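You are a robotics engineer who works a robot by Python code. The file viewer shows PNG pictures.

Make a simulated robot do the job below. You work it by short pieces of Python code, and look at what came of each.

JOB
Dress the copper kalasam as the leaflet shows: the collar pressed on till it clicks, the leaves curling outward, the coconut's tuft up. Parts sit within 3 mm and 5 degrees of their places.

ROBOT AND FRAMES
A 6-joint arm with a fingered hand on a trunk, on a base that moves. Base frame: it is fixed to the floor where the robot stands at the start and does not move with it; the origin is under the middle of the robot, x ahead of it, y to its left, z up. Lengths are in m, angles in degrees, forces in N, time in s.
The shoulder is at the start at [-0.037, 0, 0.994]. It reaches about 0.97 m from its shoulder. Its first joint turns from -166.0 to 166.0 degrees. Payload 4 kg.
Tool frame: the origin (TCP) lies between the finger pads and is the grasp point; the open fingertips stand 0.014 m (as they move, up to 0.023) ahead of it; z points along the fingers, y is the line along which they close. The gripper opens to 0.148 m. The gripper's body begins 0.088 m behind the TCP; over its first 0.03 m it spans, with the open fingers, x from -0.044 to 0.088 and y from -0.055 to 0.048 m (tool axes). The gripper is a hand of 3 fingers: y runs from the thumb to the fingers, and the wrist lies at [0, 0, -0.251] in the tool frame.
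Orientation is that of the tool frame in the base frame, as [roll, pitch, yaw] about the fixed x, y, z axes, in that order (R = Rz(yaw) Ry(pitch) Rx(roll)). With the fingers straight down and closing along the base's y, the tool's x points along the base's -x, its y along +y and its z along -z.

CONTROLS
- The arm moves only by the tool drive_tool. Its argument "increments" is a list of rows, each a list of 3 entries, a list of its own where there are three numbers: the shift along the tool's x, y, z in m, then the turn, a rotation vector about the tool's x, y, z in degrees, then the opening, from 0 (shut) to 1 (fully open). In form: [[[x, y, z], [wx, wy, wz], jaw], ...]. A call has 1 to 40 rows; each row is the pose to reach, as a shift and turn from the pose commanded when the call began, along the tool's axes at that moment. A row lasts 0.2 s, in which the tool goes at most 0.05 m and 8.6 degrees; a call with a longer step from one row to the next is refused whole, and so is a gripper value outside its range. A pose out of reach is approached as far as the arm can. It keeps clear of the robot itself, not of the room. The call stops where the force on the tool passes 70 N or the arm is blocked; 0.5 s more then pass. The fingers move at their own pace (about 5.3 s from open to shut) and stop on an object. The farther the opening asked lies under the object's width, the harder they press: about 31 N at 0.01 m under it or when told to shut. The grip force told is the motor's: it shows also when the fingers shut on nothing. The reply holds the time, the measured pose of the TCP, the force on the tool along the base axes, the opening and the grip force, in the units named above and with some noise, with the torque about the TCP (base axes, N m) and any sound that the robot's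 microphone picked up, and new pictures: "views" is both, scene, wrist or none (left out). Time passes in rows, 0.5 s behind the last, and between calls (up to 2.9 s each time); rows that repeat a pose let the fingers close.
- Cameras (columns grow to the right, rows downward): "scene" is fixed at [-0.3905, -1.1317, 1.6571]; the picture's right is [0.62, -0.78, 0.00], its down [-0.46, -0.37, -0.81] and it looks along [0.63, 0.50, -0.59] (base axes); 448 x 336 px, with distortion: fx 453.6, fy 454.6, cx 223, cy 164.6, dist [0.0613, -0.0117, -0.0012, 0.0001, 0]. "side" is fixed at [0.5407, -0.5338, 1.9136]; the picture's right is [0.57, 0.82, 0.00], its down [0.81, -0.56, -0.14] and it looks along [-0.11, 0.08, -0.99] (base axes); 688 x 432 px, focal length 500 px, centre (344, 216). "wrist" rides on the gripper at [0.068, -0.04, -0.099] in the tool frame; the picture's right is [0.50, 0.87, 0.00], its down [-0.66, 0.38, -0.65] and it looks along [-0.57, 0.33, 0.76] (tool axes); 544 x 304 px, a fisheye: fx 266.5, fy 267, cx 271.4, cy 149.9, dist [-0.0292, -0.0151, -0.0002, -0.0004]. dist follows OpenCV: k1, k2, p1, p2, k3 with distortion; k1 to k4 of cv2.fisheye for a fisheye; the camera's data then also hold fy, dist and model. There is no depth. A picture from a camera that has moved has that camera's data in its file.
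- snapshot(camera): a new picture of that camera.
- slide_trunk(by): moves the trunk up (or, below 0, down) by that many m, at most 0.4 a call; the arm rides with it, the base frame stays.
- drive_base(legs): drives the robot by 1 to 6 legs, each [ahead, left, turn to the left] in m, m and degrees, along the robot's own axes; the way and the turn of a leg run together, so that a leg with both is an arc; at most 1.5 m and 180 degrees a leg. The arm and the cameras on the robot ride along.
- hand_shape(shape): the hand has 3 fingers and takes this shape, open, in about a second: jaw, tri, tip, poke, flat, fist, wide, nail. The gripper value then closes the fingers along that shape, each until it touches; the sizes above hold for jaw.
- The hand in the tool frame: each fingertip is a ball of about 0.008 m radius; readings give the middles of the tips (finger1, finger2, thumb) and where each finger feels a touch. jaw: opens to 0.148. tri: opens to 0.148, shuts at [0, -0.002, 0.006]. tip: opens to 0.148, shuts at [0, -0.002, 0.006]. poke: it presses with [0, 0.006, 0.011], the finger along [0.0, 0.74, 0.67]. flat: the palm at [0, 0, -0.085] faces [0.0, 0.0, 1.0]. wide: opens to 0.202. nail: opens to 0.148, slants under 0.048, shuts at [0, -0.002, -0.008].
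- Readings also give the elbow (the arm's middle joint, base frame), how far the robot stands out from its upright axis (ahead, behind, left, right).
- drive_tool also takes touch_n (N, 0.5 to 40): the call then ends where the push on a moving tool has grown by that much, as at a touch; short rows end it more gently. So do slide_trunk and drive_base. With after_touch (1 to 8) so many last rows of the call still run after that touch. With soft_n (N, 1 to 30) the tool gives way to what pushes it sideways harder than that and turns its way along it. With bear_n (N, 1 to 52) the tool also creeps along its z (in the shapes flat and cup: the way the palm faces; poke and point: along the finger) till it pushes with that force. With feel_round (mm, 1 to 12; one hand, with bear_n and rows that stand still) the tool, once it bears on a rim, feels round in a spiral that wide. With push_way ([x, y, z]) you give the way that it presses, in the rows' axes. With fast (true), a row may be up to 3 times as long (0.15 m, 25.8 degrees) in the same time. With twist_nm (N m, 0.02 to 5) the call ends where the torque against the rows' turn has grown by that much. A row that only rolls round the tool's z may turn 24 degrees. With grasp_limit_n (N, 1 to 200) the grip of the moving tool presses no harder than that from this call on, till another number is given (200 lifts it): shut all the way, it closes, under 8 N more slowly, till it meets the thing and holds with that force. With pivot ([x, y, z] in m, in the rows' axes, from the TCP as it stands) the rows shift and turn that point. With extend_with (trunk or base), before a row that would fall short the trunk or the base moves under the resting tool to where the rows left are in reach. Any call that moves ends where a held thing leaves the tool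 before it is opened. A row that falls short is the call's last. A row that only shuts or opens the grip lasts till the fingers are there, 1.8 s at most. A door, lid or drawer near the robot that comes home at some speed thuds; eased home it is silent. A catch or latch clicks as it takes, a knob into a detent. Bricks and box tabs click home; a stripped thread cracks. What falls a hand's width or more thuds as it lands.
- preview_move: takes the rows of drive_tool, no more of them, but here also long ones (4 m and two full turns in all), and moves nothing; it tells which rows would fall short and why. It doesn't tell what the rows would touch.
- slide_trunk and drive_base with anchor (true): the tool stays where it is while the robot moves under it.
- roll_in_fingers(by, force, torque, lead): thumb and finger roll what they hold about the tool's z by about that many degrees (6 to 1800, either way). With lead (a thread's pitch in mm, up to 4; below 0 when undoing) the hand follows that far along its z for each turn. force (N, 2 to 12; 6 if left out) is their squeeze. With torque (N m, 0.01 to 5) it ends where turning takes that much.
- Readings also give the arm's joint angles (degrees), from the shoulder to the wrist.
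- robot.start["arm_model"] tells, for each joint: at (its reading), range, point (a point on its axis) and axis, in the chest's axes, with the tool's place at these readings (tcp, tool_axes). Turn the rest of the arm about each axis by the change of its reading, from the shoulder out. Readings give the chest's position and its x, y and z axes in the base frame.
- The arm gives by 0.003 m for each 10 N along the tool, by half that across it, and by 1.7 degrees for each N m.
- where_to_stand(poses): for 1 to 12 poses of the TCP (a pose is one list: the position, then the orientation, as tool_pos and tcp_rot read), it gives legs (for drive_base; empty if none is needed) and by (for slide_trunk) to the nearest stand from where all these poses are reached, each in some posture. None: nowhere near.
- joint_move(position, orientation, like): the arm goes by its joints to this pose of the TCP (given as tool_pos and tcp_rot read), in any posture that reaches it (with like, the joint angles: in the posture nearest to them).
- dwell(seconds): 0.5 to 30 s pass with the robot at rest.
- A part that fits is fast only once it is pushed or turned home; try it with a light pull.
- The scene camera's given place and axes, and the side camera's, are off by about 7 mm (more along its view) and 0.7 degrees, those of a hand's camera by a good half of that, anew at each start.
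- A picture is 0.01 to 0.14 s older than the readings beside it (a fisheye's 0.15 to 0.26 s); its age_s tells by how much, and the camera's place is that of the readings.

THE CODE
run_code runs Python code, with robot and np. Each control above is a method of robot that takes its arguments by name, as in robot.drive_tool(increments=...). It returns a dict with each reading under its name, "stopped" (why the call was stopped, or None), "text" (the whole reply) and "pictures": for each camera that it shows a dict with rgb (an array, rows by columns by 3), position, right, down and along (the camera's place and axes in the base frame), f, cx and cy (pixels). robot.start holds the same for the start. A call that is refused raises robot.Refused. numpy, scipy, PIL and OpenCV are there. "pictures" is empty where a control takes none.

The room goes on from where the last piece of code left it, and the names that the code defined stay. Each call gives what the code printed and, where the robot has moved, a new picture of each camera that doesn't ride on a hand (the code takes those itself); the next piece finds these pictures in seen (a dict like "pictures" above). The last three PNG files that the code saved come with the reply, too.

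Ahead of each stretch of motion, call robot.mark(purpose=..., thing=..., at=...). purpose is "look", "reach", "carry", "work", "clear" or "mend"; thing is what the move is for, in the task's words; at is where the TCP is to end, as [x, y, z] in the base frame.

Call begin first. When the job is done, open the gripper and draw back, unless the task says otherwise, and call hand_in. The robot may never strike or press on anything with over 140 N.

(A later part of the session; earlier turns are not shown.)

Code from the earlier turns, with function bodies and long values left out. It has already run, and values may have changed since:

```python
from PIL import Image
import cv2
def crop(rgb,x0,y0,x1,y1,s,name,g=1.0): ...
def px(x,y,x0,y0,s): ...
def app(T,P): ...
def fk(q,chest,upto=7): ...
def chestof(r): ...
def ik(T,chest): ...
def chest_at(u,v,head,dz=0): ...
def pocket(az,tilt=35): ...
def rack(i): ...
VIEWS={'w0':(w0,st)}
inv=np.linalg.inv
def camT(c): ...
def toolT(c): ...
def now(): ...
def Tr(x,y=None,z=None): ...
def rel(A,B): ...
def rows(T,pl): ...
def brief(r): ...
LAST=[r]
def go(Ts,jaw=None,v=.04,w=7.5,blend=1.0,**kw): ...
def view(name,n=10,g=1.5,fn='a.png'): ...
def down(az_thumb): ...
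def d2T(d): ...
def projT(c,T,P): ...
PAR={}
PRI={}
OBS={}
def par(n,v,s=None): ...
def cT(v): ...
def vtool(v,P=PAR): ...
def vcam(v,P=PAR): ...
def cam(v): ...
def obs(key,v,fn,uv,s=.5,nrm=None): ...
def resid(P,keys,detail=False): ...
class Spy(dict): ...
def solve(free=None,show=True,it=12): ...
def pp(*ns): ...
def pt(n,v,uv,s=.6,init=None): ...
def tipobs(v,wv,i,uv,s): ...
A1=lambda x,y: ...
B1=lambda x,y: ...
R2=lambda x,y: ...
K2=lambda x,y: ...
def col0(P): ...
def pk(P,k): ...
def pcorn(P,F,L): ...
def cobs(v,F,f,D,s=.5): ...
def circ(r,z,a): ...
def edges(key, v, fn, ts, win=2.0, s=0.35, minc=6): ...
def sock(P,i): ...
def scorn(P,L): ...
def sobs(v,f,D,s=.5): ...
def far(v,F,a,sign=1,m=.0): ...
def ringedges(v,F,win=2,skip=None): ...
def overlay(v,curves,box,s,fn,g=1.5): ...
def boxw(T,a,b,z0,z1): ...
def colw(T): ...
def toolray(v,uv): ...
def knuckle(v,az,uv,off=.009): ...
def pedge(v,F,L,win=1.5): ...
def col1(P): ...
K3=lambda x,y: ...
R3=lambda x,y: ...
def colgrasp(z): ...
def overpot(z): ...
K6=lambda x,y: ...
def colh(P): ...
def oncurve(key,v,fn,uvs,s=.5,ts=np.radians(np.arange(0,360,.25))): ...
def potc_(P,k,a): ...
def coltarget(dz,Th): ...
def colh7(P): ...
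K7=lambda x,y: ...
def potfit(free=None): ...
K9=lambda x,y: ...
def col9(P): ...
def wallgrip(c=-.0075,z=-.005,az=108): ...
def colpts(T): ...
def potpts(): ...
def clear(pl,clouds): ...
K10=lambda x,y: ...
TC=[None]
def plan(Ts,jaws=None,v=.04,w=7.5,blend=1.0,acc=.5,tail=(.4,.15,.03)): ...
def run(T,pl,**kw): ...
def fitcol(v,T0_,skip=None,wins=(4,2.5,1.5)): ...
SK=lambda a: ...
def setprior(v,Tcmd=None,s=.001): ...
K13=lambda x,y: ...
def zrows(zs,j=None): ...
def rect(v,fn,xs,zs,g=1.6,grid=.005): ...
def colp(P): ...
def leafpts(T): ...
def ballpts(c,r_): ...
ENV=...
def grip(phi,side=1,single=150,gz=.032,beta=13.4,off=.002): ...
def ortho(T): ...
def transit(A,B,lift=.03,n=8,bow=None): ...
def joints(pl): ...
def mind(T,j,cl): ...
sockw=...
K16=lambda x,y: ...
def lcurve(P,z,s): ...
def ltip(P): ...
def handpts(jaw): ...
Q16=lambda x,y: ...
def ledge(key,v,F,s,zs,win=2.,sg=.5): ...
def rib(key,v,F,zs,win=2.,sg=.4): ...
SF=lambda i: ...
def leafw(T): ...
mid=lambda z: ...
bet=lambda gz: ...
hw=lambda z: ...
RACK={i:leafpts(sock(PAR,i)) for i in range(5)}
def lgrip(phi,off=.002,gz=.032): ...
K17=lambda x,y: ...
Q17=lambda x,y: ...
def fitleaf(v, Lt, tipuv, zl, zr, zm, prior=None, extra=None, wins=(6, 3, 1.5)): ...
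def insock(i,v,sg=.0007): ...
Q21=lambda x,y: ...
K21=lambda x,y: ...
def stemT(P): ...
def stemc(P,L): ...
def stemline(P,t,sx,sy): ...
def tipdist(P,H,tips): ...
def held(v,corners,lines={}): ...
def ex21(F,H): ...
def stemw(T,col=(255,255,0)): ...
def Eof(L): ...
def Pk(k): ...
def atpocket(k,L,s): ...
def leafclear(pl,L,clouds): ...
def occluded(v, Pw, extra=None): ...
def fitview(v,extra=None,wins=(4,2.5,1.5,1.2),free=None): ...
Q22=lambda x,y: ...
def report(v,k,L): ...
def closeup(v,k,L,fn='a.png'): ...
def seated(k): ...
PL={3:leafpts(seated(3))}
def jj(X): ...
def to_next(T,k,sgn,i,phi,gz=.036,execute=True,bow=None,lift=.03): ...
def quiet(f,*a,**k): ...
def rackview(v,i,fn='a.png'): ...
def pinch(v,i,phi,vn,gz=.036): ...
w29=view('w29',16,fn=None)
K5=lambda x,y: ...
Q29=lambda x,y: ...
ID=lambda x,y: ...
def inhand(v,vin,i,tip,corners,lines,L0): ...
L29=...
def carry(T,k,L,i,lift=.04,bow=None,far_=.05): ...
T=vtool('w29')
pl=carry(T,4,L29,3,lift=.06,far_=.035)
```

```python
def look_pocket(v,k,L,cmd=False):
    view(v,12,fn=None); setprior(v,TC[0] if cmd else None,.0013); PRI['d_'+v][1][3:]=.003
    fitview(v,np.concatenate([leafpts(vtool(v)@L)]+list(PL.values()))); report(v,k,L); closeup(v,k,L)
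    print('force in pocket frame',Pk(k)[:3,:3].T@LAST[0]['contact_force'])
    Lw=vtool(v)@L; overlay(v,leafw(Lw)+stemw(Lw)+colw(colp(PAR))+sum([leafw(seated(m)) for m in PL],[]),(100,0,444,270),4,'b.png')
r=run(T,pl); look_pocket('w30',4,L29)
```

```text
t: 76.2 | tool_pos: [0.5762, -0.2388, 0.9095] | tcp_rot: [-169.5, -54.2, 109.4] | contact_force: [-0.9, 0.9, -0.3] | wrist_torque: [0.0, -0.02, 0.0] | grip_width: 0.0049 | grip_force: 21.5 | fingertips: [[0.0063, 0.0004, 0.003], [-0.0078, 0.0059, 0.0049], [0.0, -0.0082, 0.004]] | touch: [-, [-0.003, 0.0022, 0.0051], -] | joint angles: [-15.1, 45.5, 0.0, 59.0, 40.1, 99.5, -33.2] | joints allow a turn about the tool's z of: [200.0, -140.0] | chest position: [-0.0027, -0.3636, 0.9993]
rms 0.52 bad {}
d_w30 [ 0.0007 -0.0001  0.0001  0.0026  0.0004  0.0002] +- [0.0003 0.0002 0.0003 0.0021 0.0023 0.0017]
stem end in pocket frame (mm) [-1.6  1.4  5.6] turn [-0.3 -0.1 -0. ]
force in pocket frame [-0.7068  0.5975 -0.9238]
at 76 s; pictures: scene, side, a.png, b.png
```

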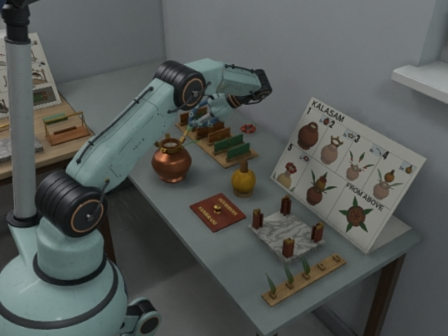

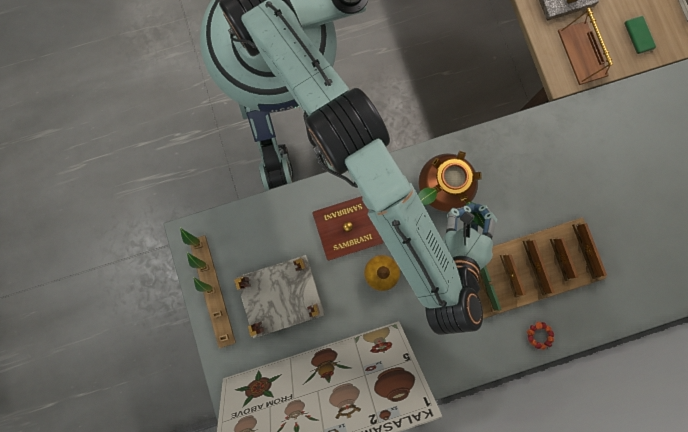

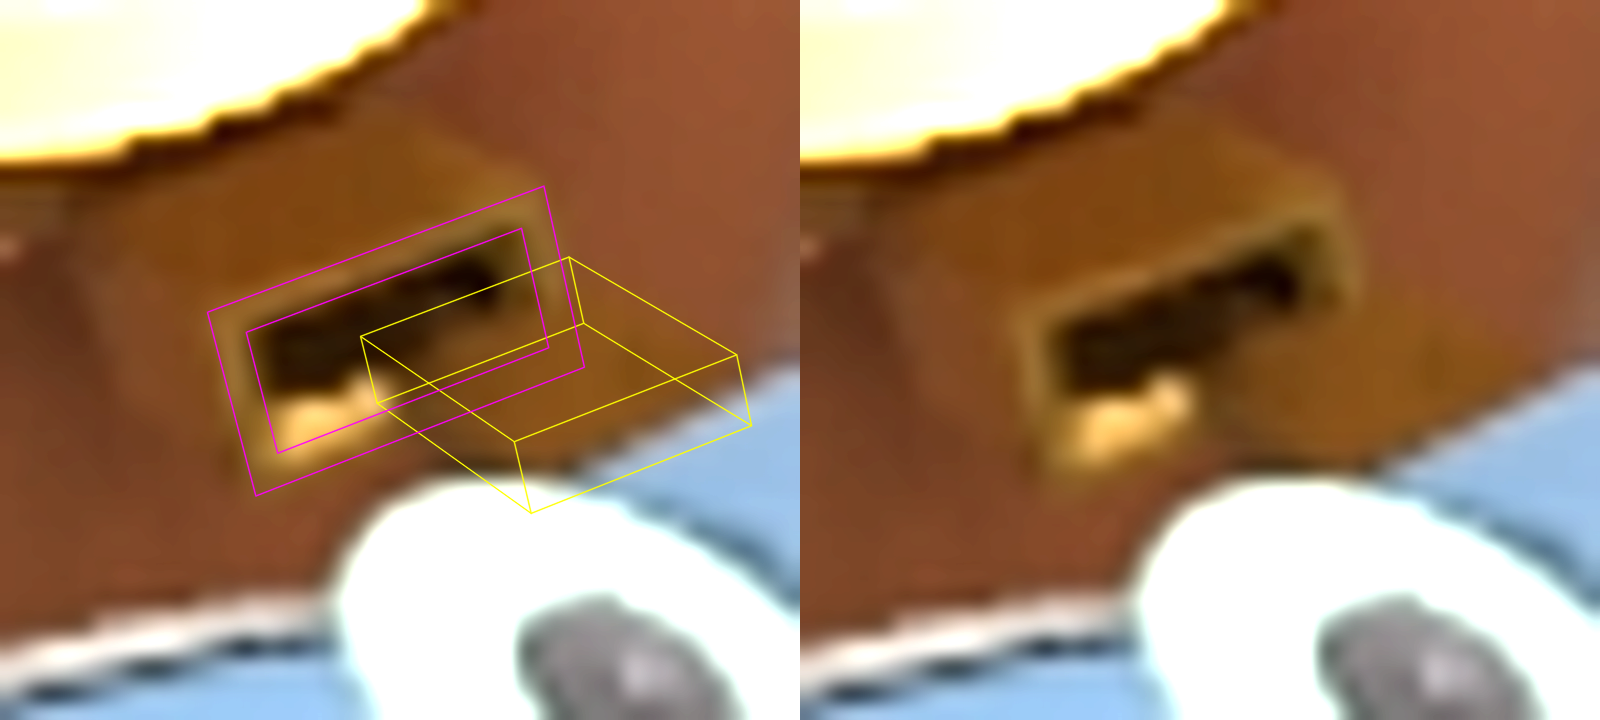

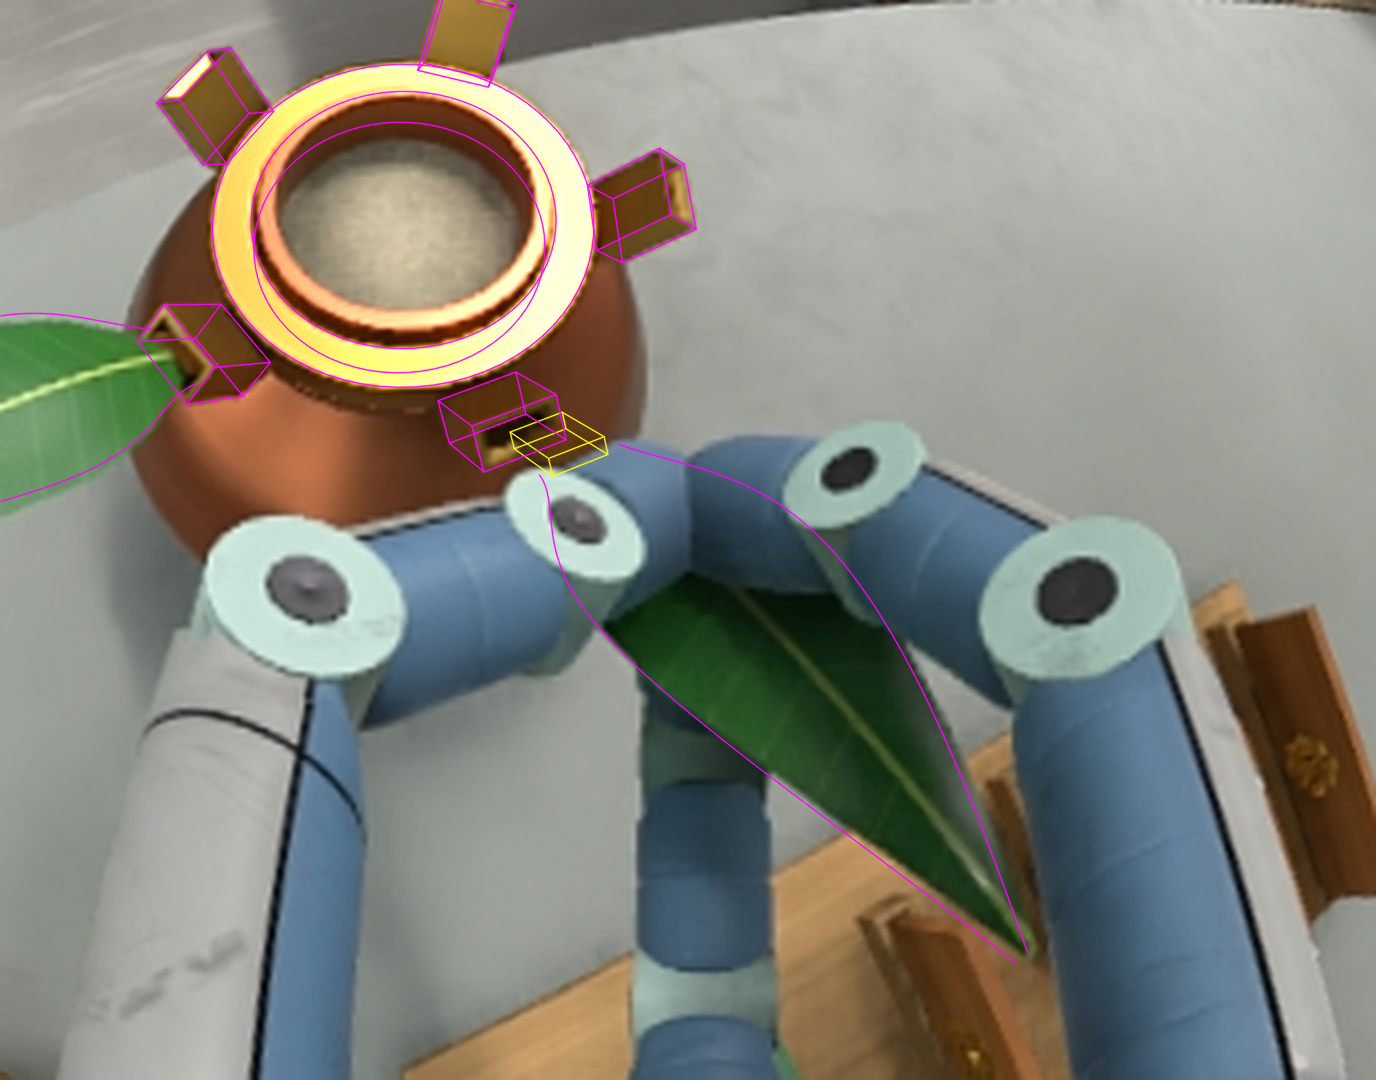

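```python
def enh(v,b,s=20):
    a=VIEWS[v][0]['rgb'][b[1]:b[3],b[0]:b[2]].astype(np.float32); a=cv2.resize(a,None,fx=s,fy=s,interpolation=cv2.INTER_CUBIC)
    lum=np.clip(a*3.2-[60,30,0],0,255); q=(a[...,1]-a[...,2])/(a[...,0]+8); q=np.clip((q-.05)/.5,0,1)*255
    return np.hstack([lum,np.dstack([q]*3)]).astype(np.uint8)
def refit(v,L,tip=None,corners={},lines={}):
    Lw=vtool(v)@L; vis=lambda s:(lambda zs:zs[~occluded(v,app(Lw,lcurve(PAR,zs,s)))])(np.linspace(.044,.088,16))
    def ex(F,H): held(v,corners,lines)(F,H); OBS.pop(('pin',v)); OBS[('nul',v)]=(None,lambda P:P['l_'+v][:1],None,1.,None)
    return fitleaf(v,L,tip,vis(-1),vis(1),vis(0),prior=[.0003,.0003,.0003,.02,.04,.02],extra=ex,wins=(4,2,1.5))
L30=refit('w30',L29); report('w30',4,L30); closeup('w30',4,L30)
Image.fromarray(enh('w30',(215,90,260,125))).save('b.png')
```

```text
rms 0.6 bad {}
(np.int64(15), np.int64(11), np.int64(12)) [0.0001 0.     0.0003] [-0.0986 -1.1653  1.405 ] +- [0.0003 0.0002 0.0002] [0.6961 1.3861 0.6838]
stem end in pocket frame (mm) [-0.5  1.2  5.8] turn [-0.4 -1.2  1.4]
at 76 s; pictures: a.png, b.png
```

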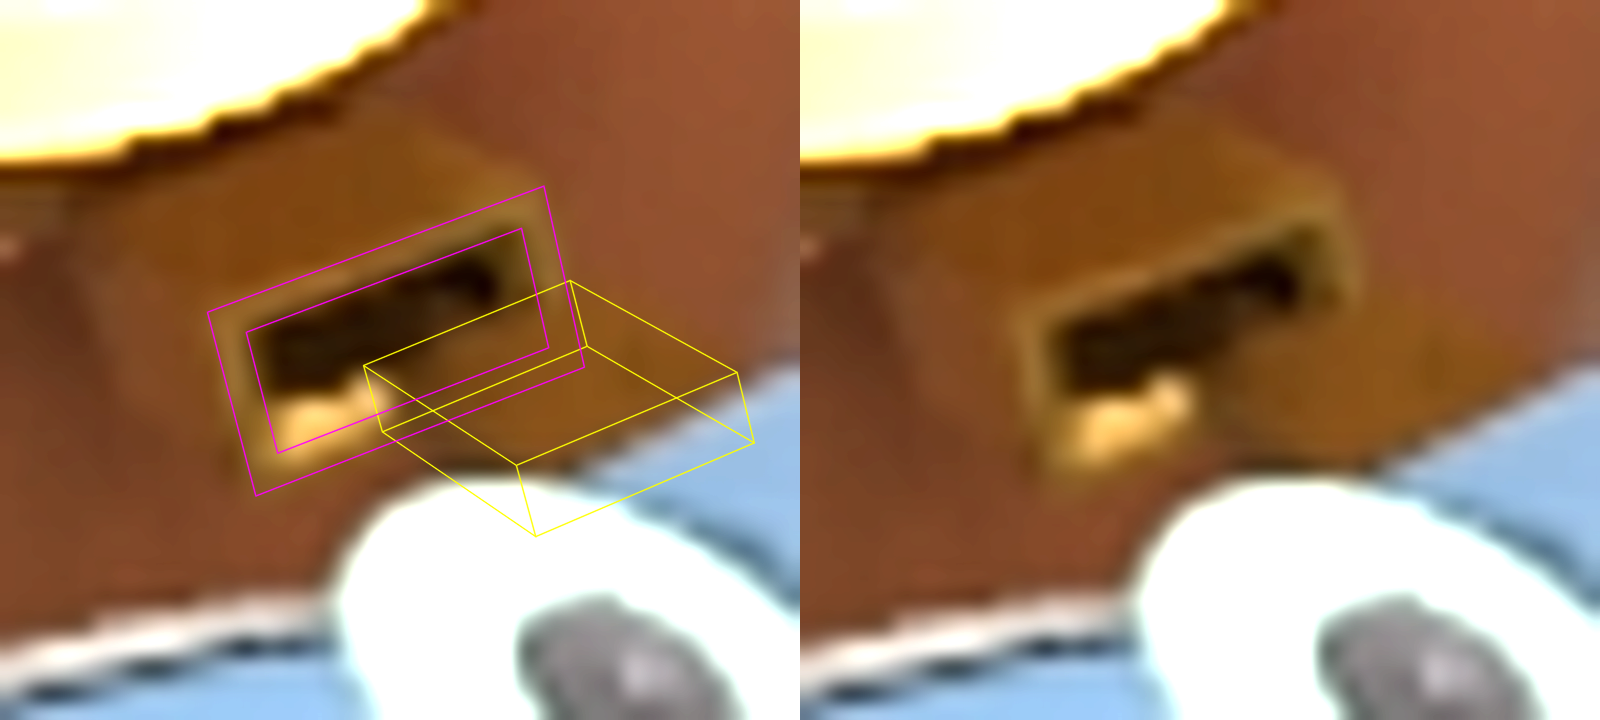

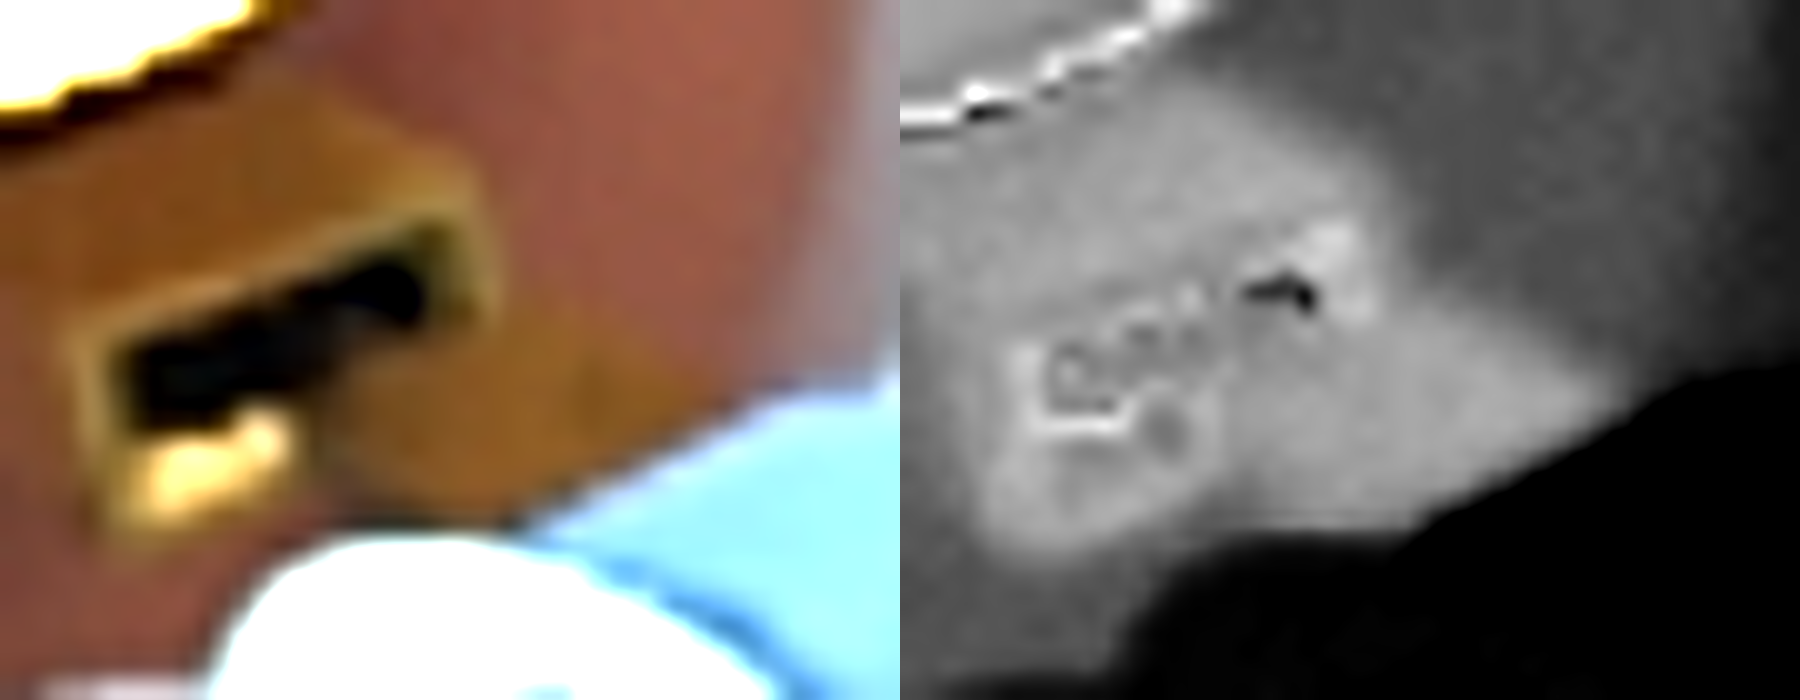

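```python
import inspect
look_pocket('w31',4,L30,cmd=False)
L31=refit('w31',L30); report('w31',4,L31); closeup('w31',4,L31)
print(rel(vtool('w30'),vtool('w31')), rel(L30,L31))
```

```text
rms 0.49 bad {}
d_w31 [ 0.0007 -0.0001  0.0001  0.0025  0.0004  0.0003] +- [0.0003 0.0002 0.0003 0.0021 0.0023 0.0017]
stem end in pocket frame (mm) [-0.5  1.1  5.8] turn [-0.4 -1.2  1.4]
force in pocket frame [-0.7068  0.5975 -0.9238]
rms 0.55 bad {}
(np.int64(15), np.int64(11), np.int64(12)) [ 0. -0.  0.] [ 0.1928 -0.2871  0.1419] +- [0.0003 0.0002 0.0002] [0.6808 1.3944 0.6851]
stem end in pocket frame (mm) [-0.3  1.3  5.8] turn [-0.2 -1.5  1.5]
(array([ 0., -0., -0.]), array([-0.008 ,  0.0009,  0.0048])) (array([0.0002, 0.0001, 0.    ]), array([ 0.1928, -0.2871,  0.1419]))
at 76 s; pictures: b.png, a.png
```

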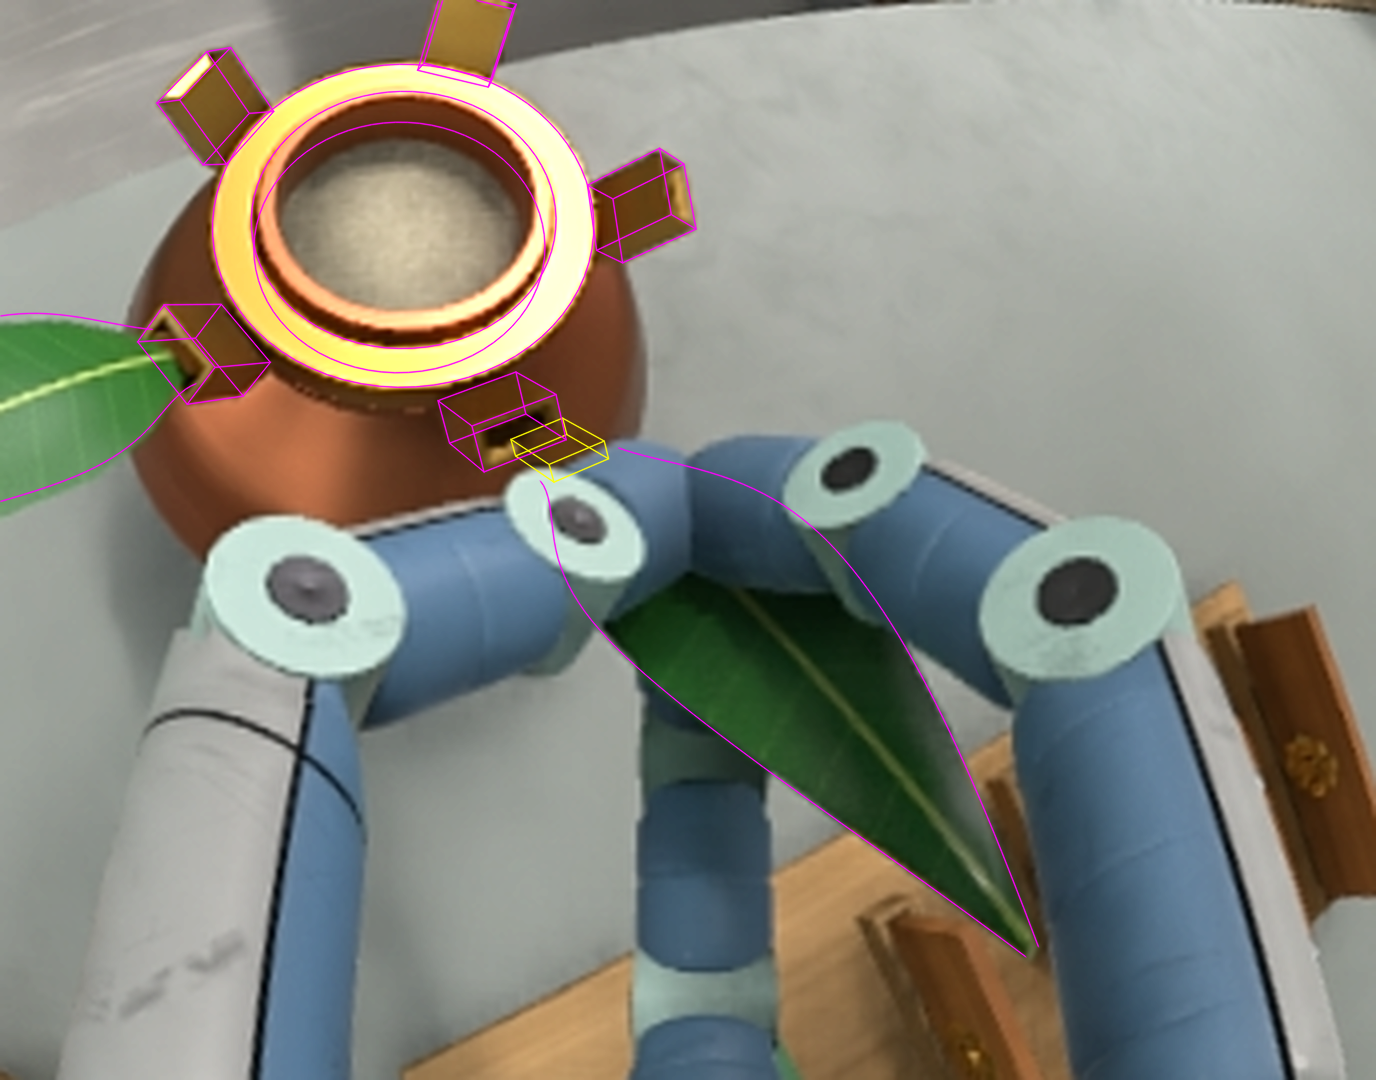

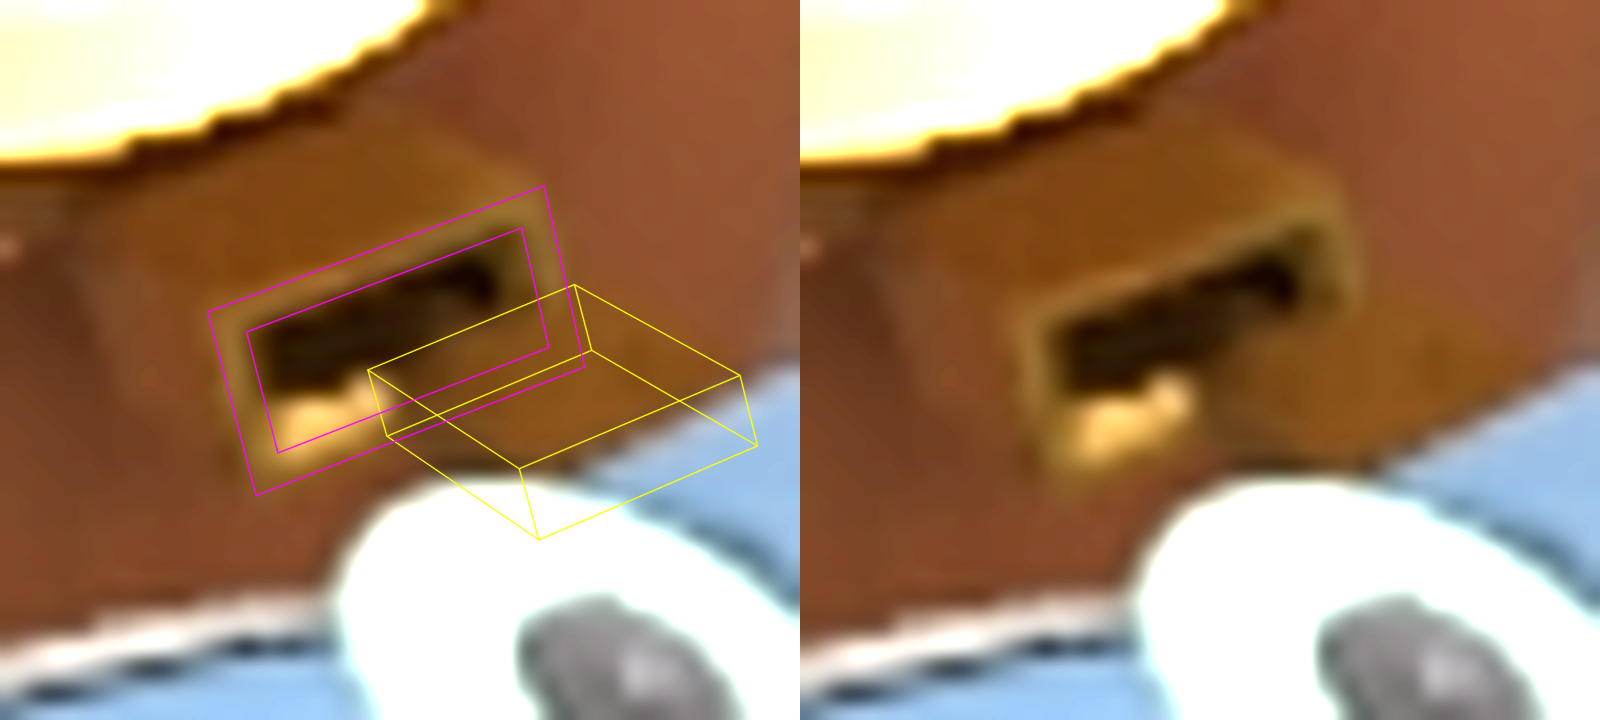

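```python
T=vtool('w31'); L=L31@Tr(.0001,.0002,0)
robot.mark(purpose='carry',thing='leaf',at=list(atpocket(4,L,-.0153)[:3,3]))
r=run(T,plan([T,atpocket(4,L,.003),atpocket(4,L,.0003)],v=.004),touch_n=3)
look_pocket('w32',4,L,cmd=True)
L32=refit('w32',L); report('w32',4,L32); closeup('w32',4,L32)
```

```text
t: 77.6 | tool_pos: [0.5724, -0.2409, 0.9029] | tcp_rot: [-166.4, -54.4, 105.8] | contact_force: [0.4, 0.5, 0.5] | wrist_torque: [0.03, -0.01, -0.01] | grip_width: 0.0049 | grip_force: 21.3 | fingertips: [[0.0063, 0.0004, 0.003], [-0.0078, 0.0059, 0.0049], [0.0, -0.0082, 0.004]] | touch: [-, [-0.0027, 0.0018, 0.0045], -] | joint angles: [-14.8, 45.6, 0.0, 60.2, 40.3, 99.2, -32.1] | joints allow a turn about the tool's z of: [200.0, -140.0] | chest position: [-0.0028, -0.3636, 0.9993]
rms 0.6 bad {}
d_w32 [ 0.0002 -0.0006  0.001   0.0014  0.0002  0.0006] +- [0.0003 0.0002 0.0003 0.0021 0.0025 0.0017]
stem end in pocket frame (mm) [-0.2 -1.3 -2.1] turn [-0.3  0.1 -0. ]
force in pocket frame [-0.1181  0.5951  0.5403]
rms 0.51 bad {}
(np.int64(15), np.int64(11), np.int64(12)) [ 0.     -0.0001 -0.0001] [ 0.2144 -0.1767 -0.0064] +- [0.0003 0.0002 0.0002] [0.6755 1.3901 0.6833]
stem end in pocket frame (mm) [-0.  -1.2 -2.1] turn [-0.1 -0.  -0. ]
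at 78 s; pictures: scene, side, b.png, a.png
```

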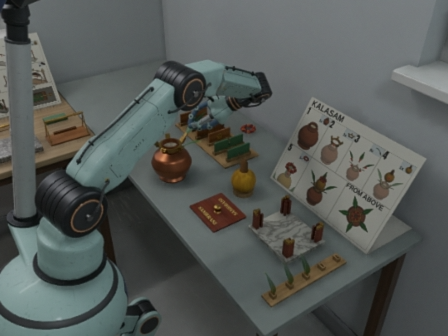

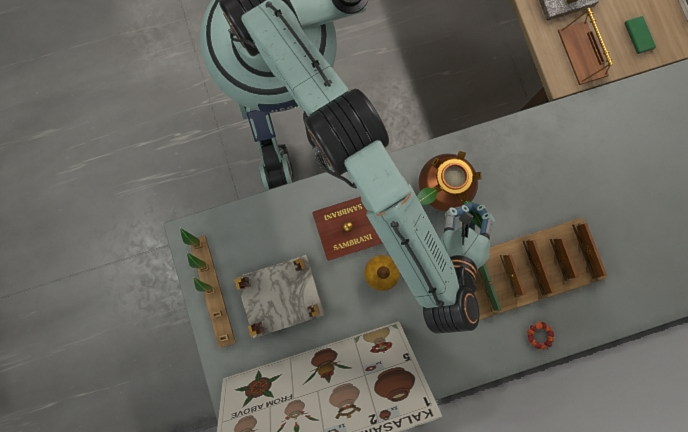

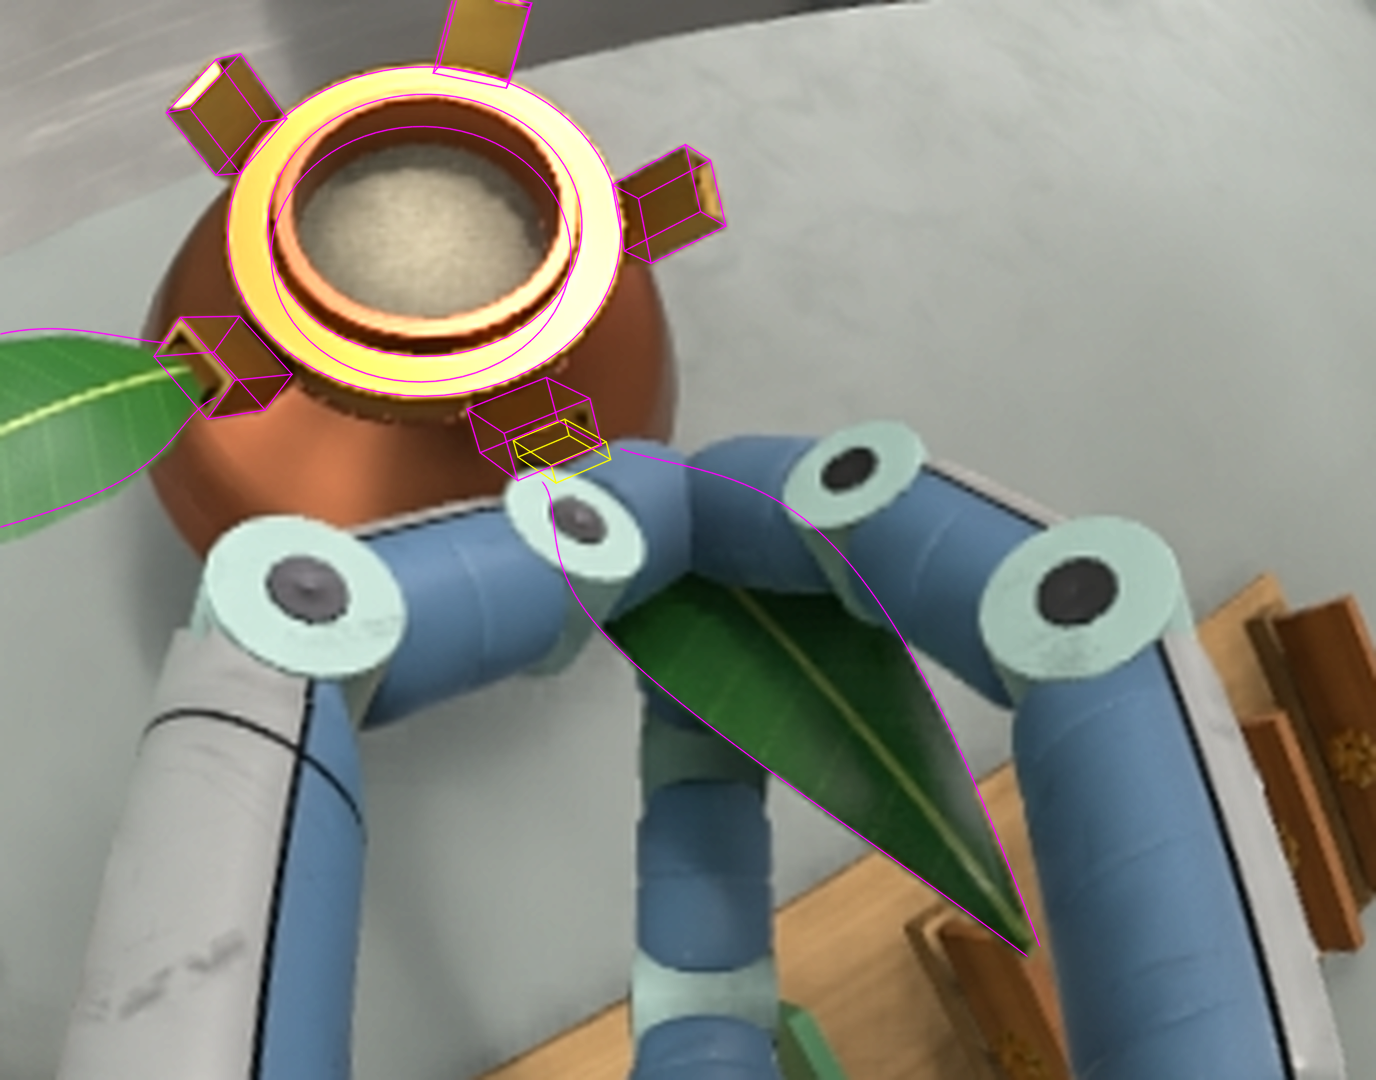

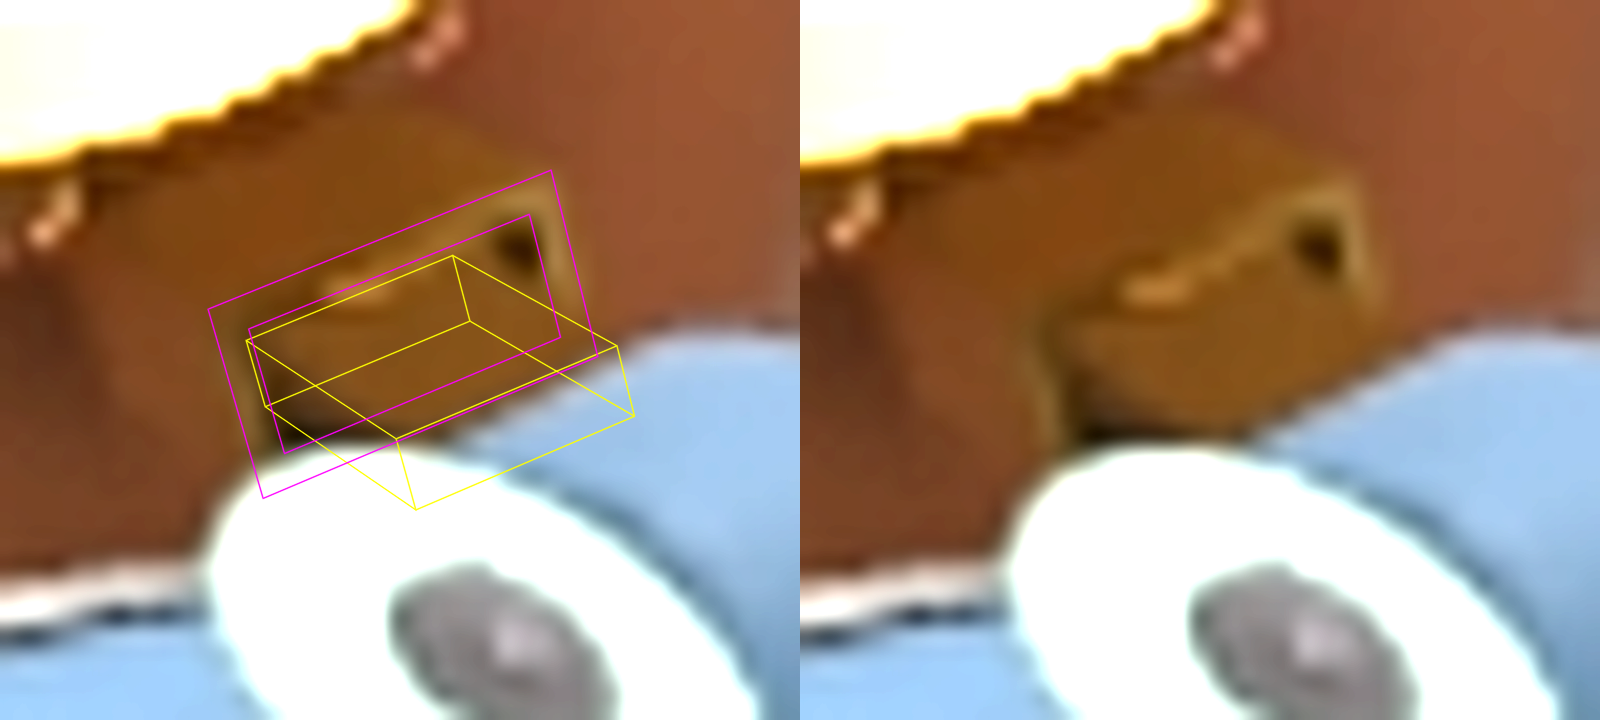

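```python
T=vtool('w32'); L=L32@Tr(0,.0005,0)
report('w32',4,L)
robot.mark(purpose='work',thing='leaf',at=list(atpocket(4,L,-.0153)[:3,3]))
r=run(T,plan([T,atpocket(4,L,-.005),atpocket(4,L,-.018)],v=.0025,tail=()),touch_n=3)
print(r['text'])
look_pocket('w33',4,L32,cmd=False)
L33=refit('w33',L32); report('w33',4,L33); closeup('w33',4,L33)
```

```text
stem end in pocket frame (mm) [-0.  -0.7 -2.1] turn [-0.1 -0.  -0. ]
t: 80.0 | tool_pos: [0.566, -0.2392, 0.892] | tcp_rot: [-166.3, -54.4, 105.8] | contact_force: [0.9, 0.3, 0.5] | wrist_torque: [-0.01, 0.04, -0.01] | grip_width: 0.005 | grip_force: 24.9 | fingertips: [[0.0063, 0.0004, 0.003], [-0.0078, 0.0059, 0.0049], [0.0003, -0.007, 0.0042]] | touch: [-, [-0.003, 0.0022, 0.0048], -] | joint angles: [-14.9, 45.0, 0.0, 63.3, 40.1, 97.2, -33.7] | joints allow a turn about the tool's z of: [200.0, -130.0] | chest position: [-0.0028, -0.3637, 0.9993] | stopped in row 8: the force on the tool changed by as much as was asked; the commanded pose now lies on the row's line, as far along as the tool got
STOPPED stopped in row 8: the force on the tool changed by as much as was asked; the commanded pose now lies on the row's line, as far along as the tool got
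t: 80.0
tool_pos: [0.566, -0.2392, 0.892]
tcp_rot: [-166.3, -54.4, 105.8]
contact_force: [0.9, 0.3, 0.5]
wrist_torque: [-0.01, 0.04, -0.01]
grip_width: 0.005
grip_force: 24.9
shape: jaw
fingertips: [[0.0063, 0.0004, 0.003], [-0.0078, 0.0059, 0.0049], [0.0003, -0.007, 0.0042]]
touch: [-, [-0.003, 0.0022, 0.0048], -]
joint angles: [-14.9, 45.0, 0.0, 63.3, 40.1, 97.2, -33.7]
elbow: [0.3553, -0.3998, 1.1707]
joints allow a turn about the tool's z of: [200.0, -130.0]
trunk travel left (down, up): [-0.143, 0.174]
robot x, y, heading: [0.0599, -0.3825, -18.4]
stands out: [0.653, 0.316, 0.354, 0.26]
chest position: [-0.0028, -0.3637, 0.9993]
chest axes: [[0.9323, -0.3023, -0.1987], [0.3085, 0.9512, 0.0], [0.189, -0.0613, 0.9801]]
stopped in row 8: the force on the tool changed by as much as was asked; the commanded pose now lies on the row's line, as far along as the tool got
rms 0.61 bad {}
d_w33 [ 0.0003 -0.0003  0.      0.0024 -0.0011  0.0014] +- [0.0003 0.0002 0.0002 0.0021 0.0024 0.0017]
stem end in pocket frame (mm) [  0.4  -1.  -15.5] turn [-0.  -0.1  0. ]
force in pocket frame [0.3069 0.55   0.8679]
rms 0.68 bad {}
(np.int64(16), np.int64(11), np.int64(15)) [0.     0.0001 0.0003] [0.2485 0.0643 0.6251] +- [0.0003 0.0002 0.0002] [0.6807 1.3855 0.6881]
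stem end in pocket frame (mm) [  0.3  -0.7 -15.2] turn [ 0.2 -0.   0.7]
at 80 s; pictures: scene, side, b.png, a.png
```

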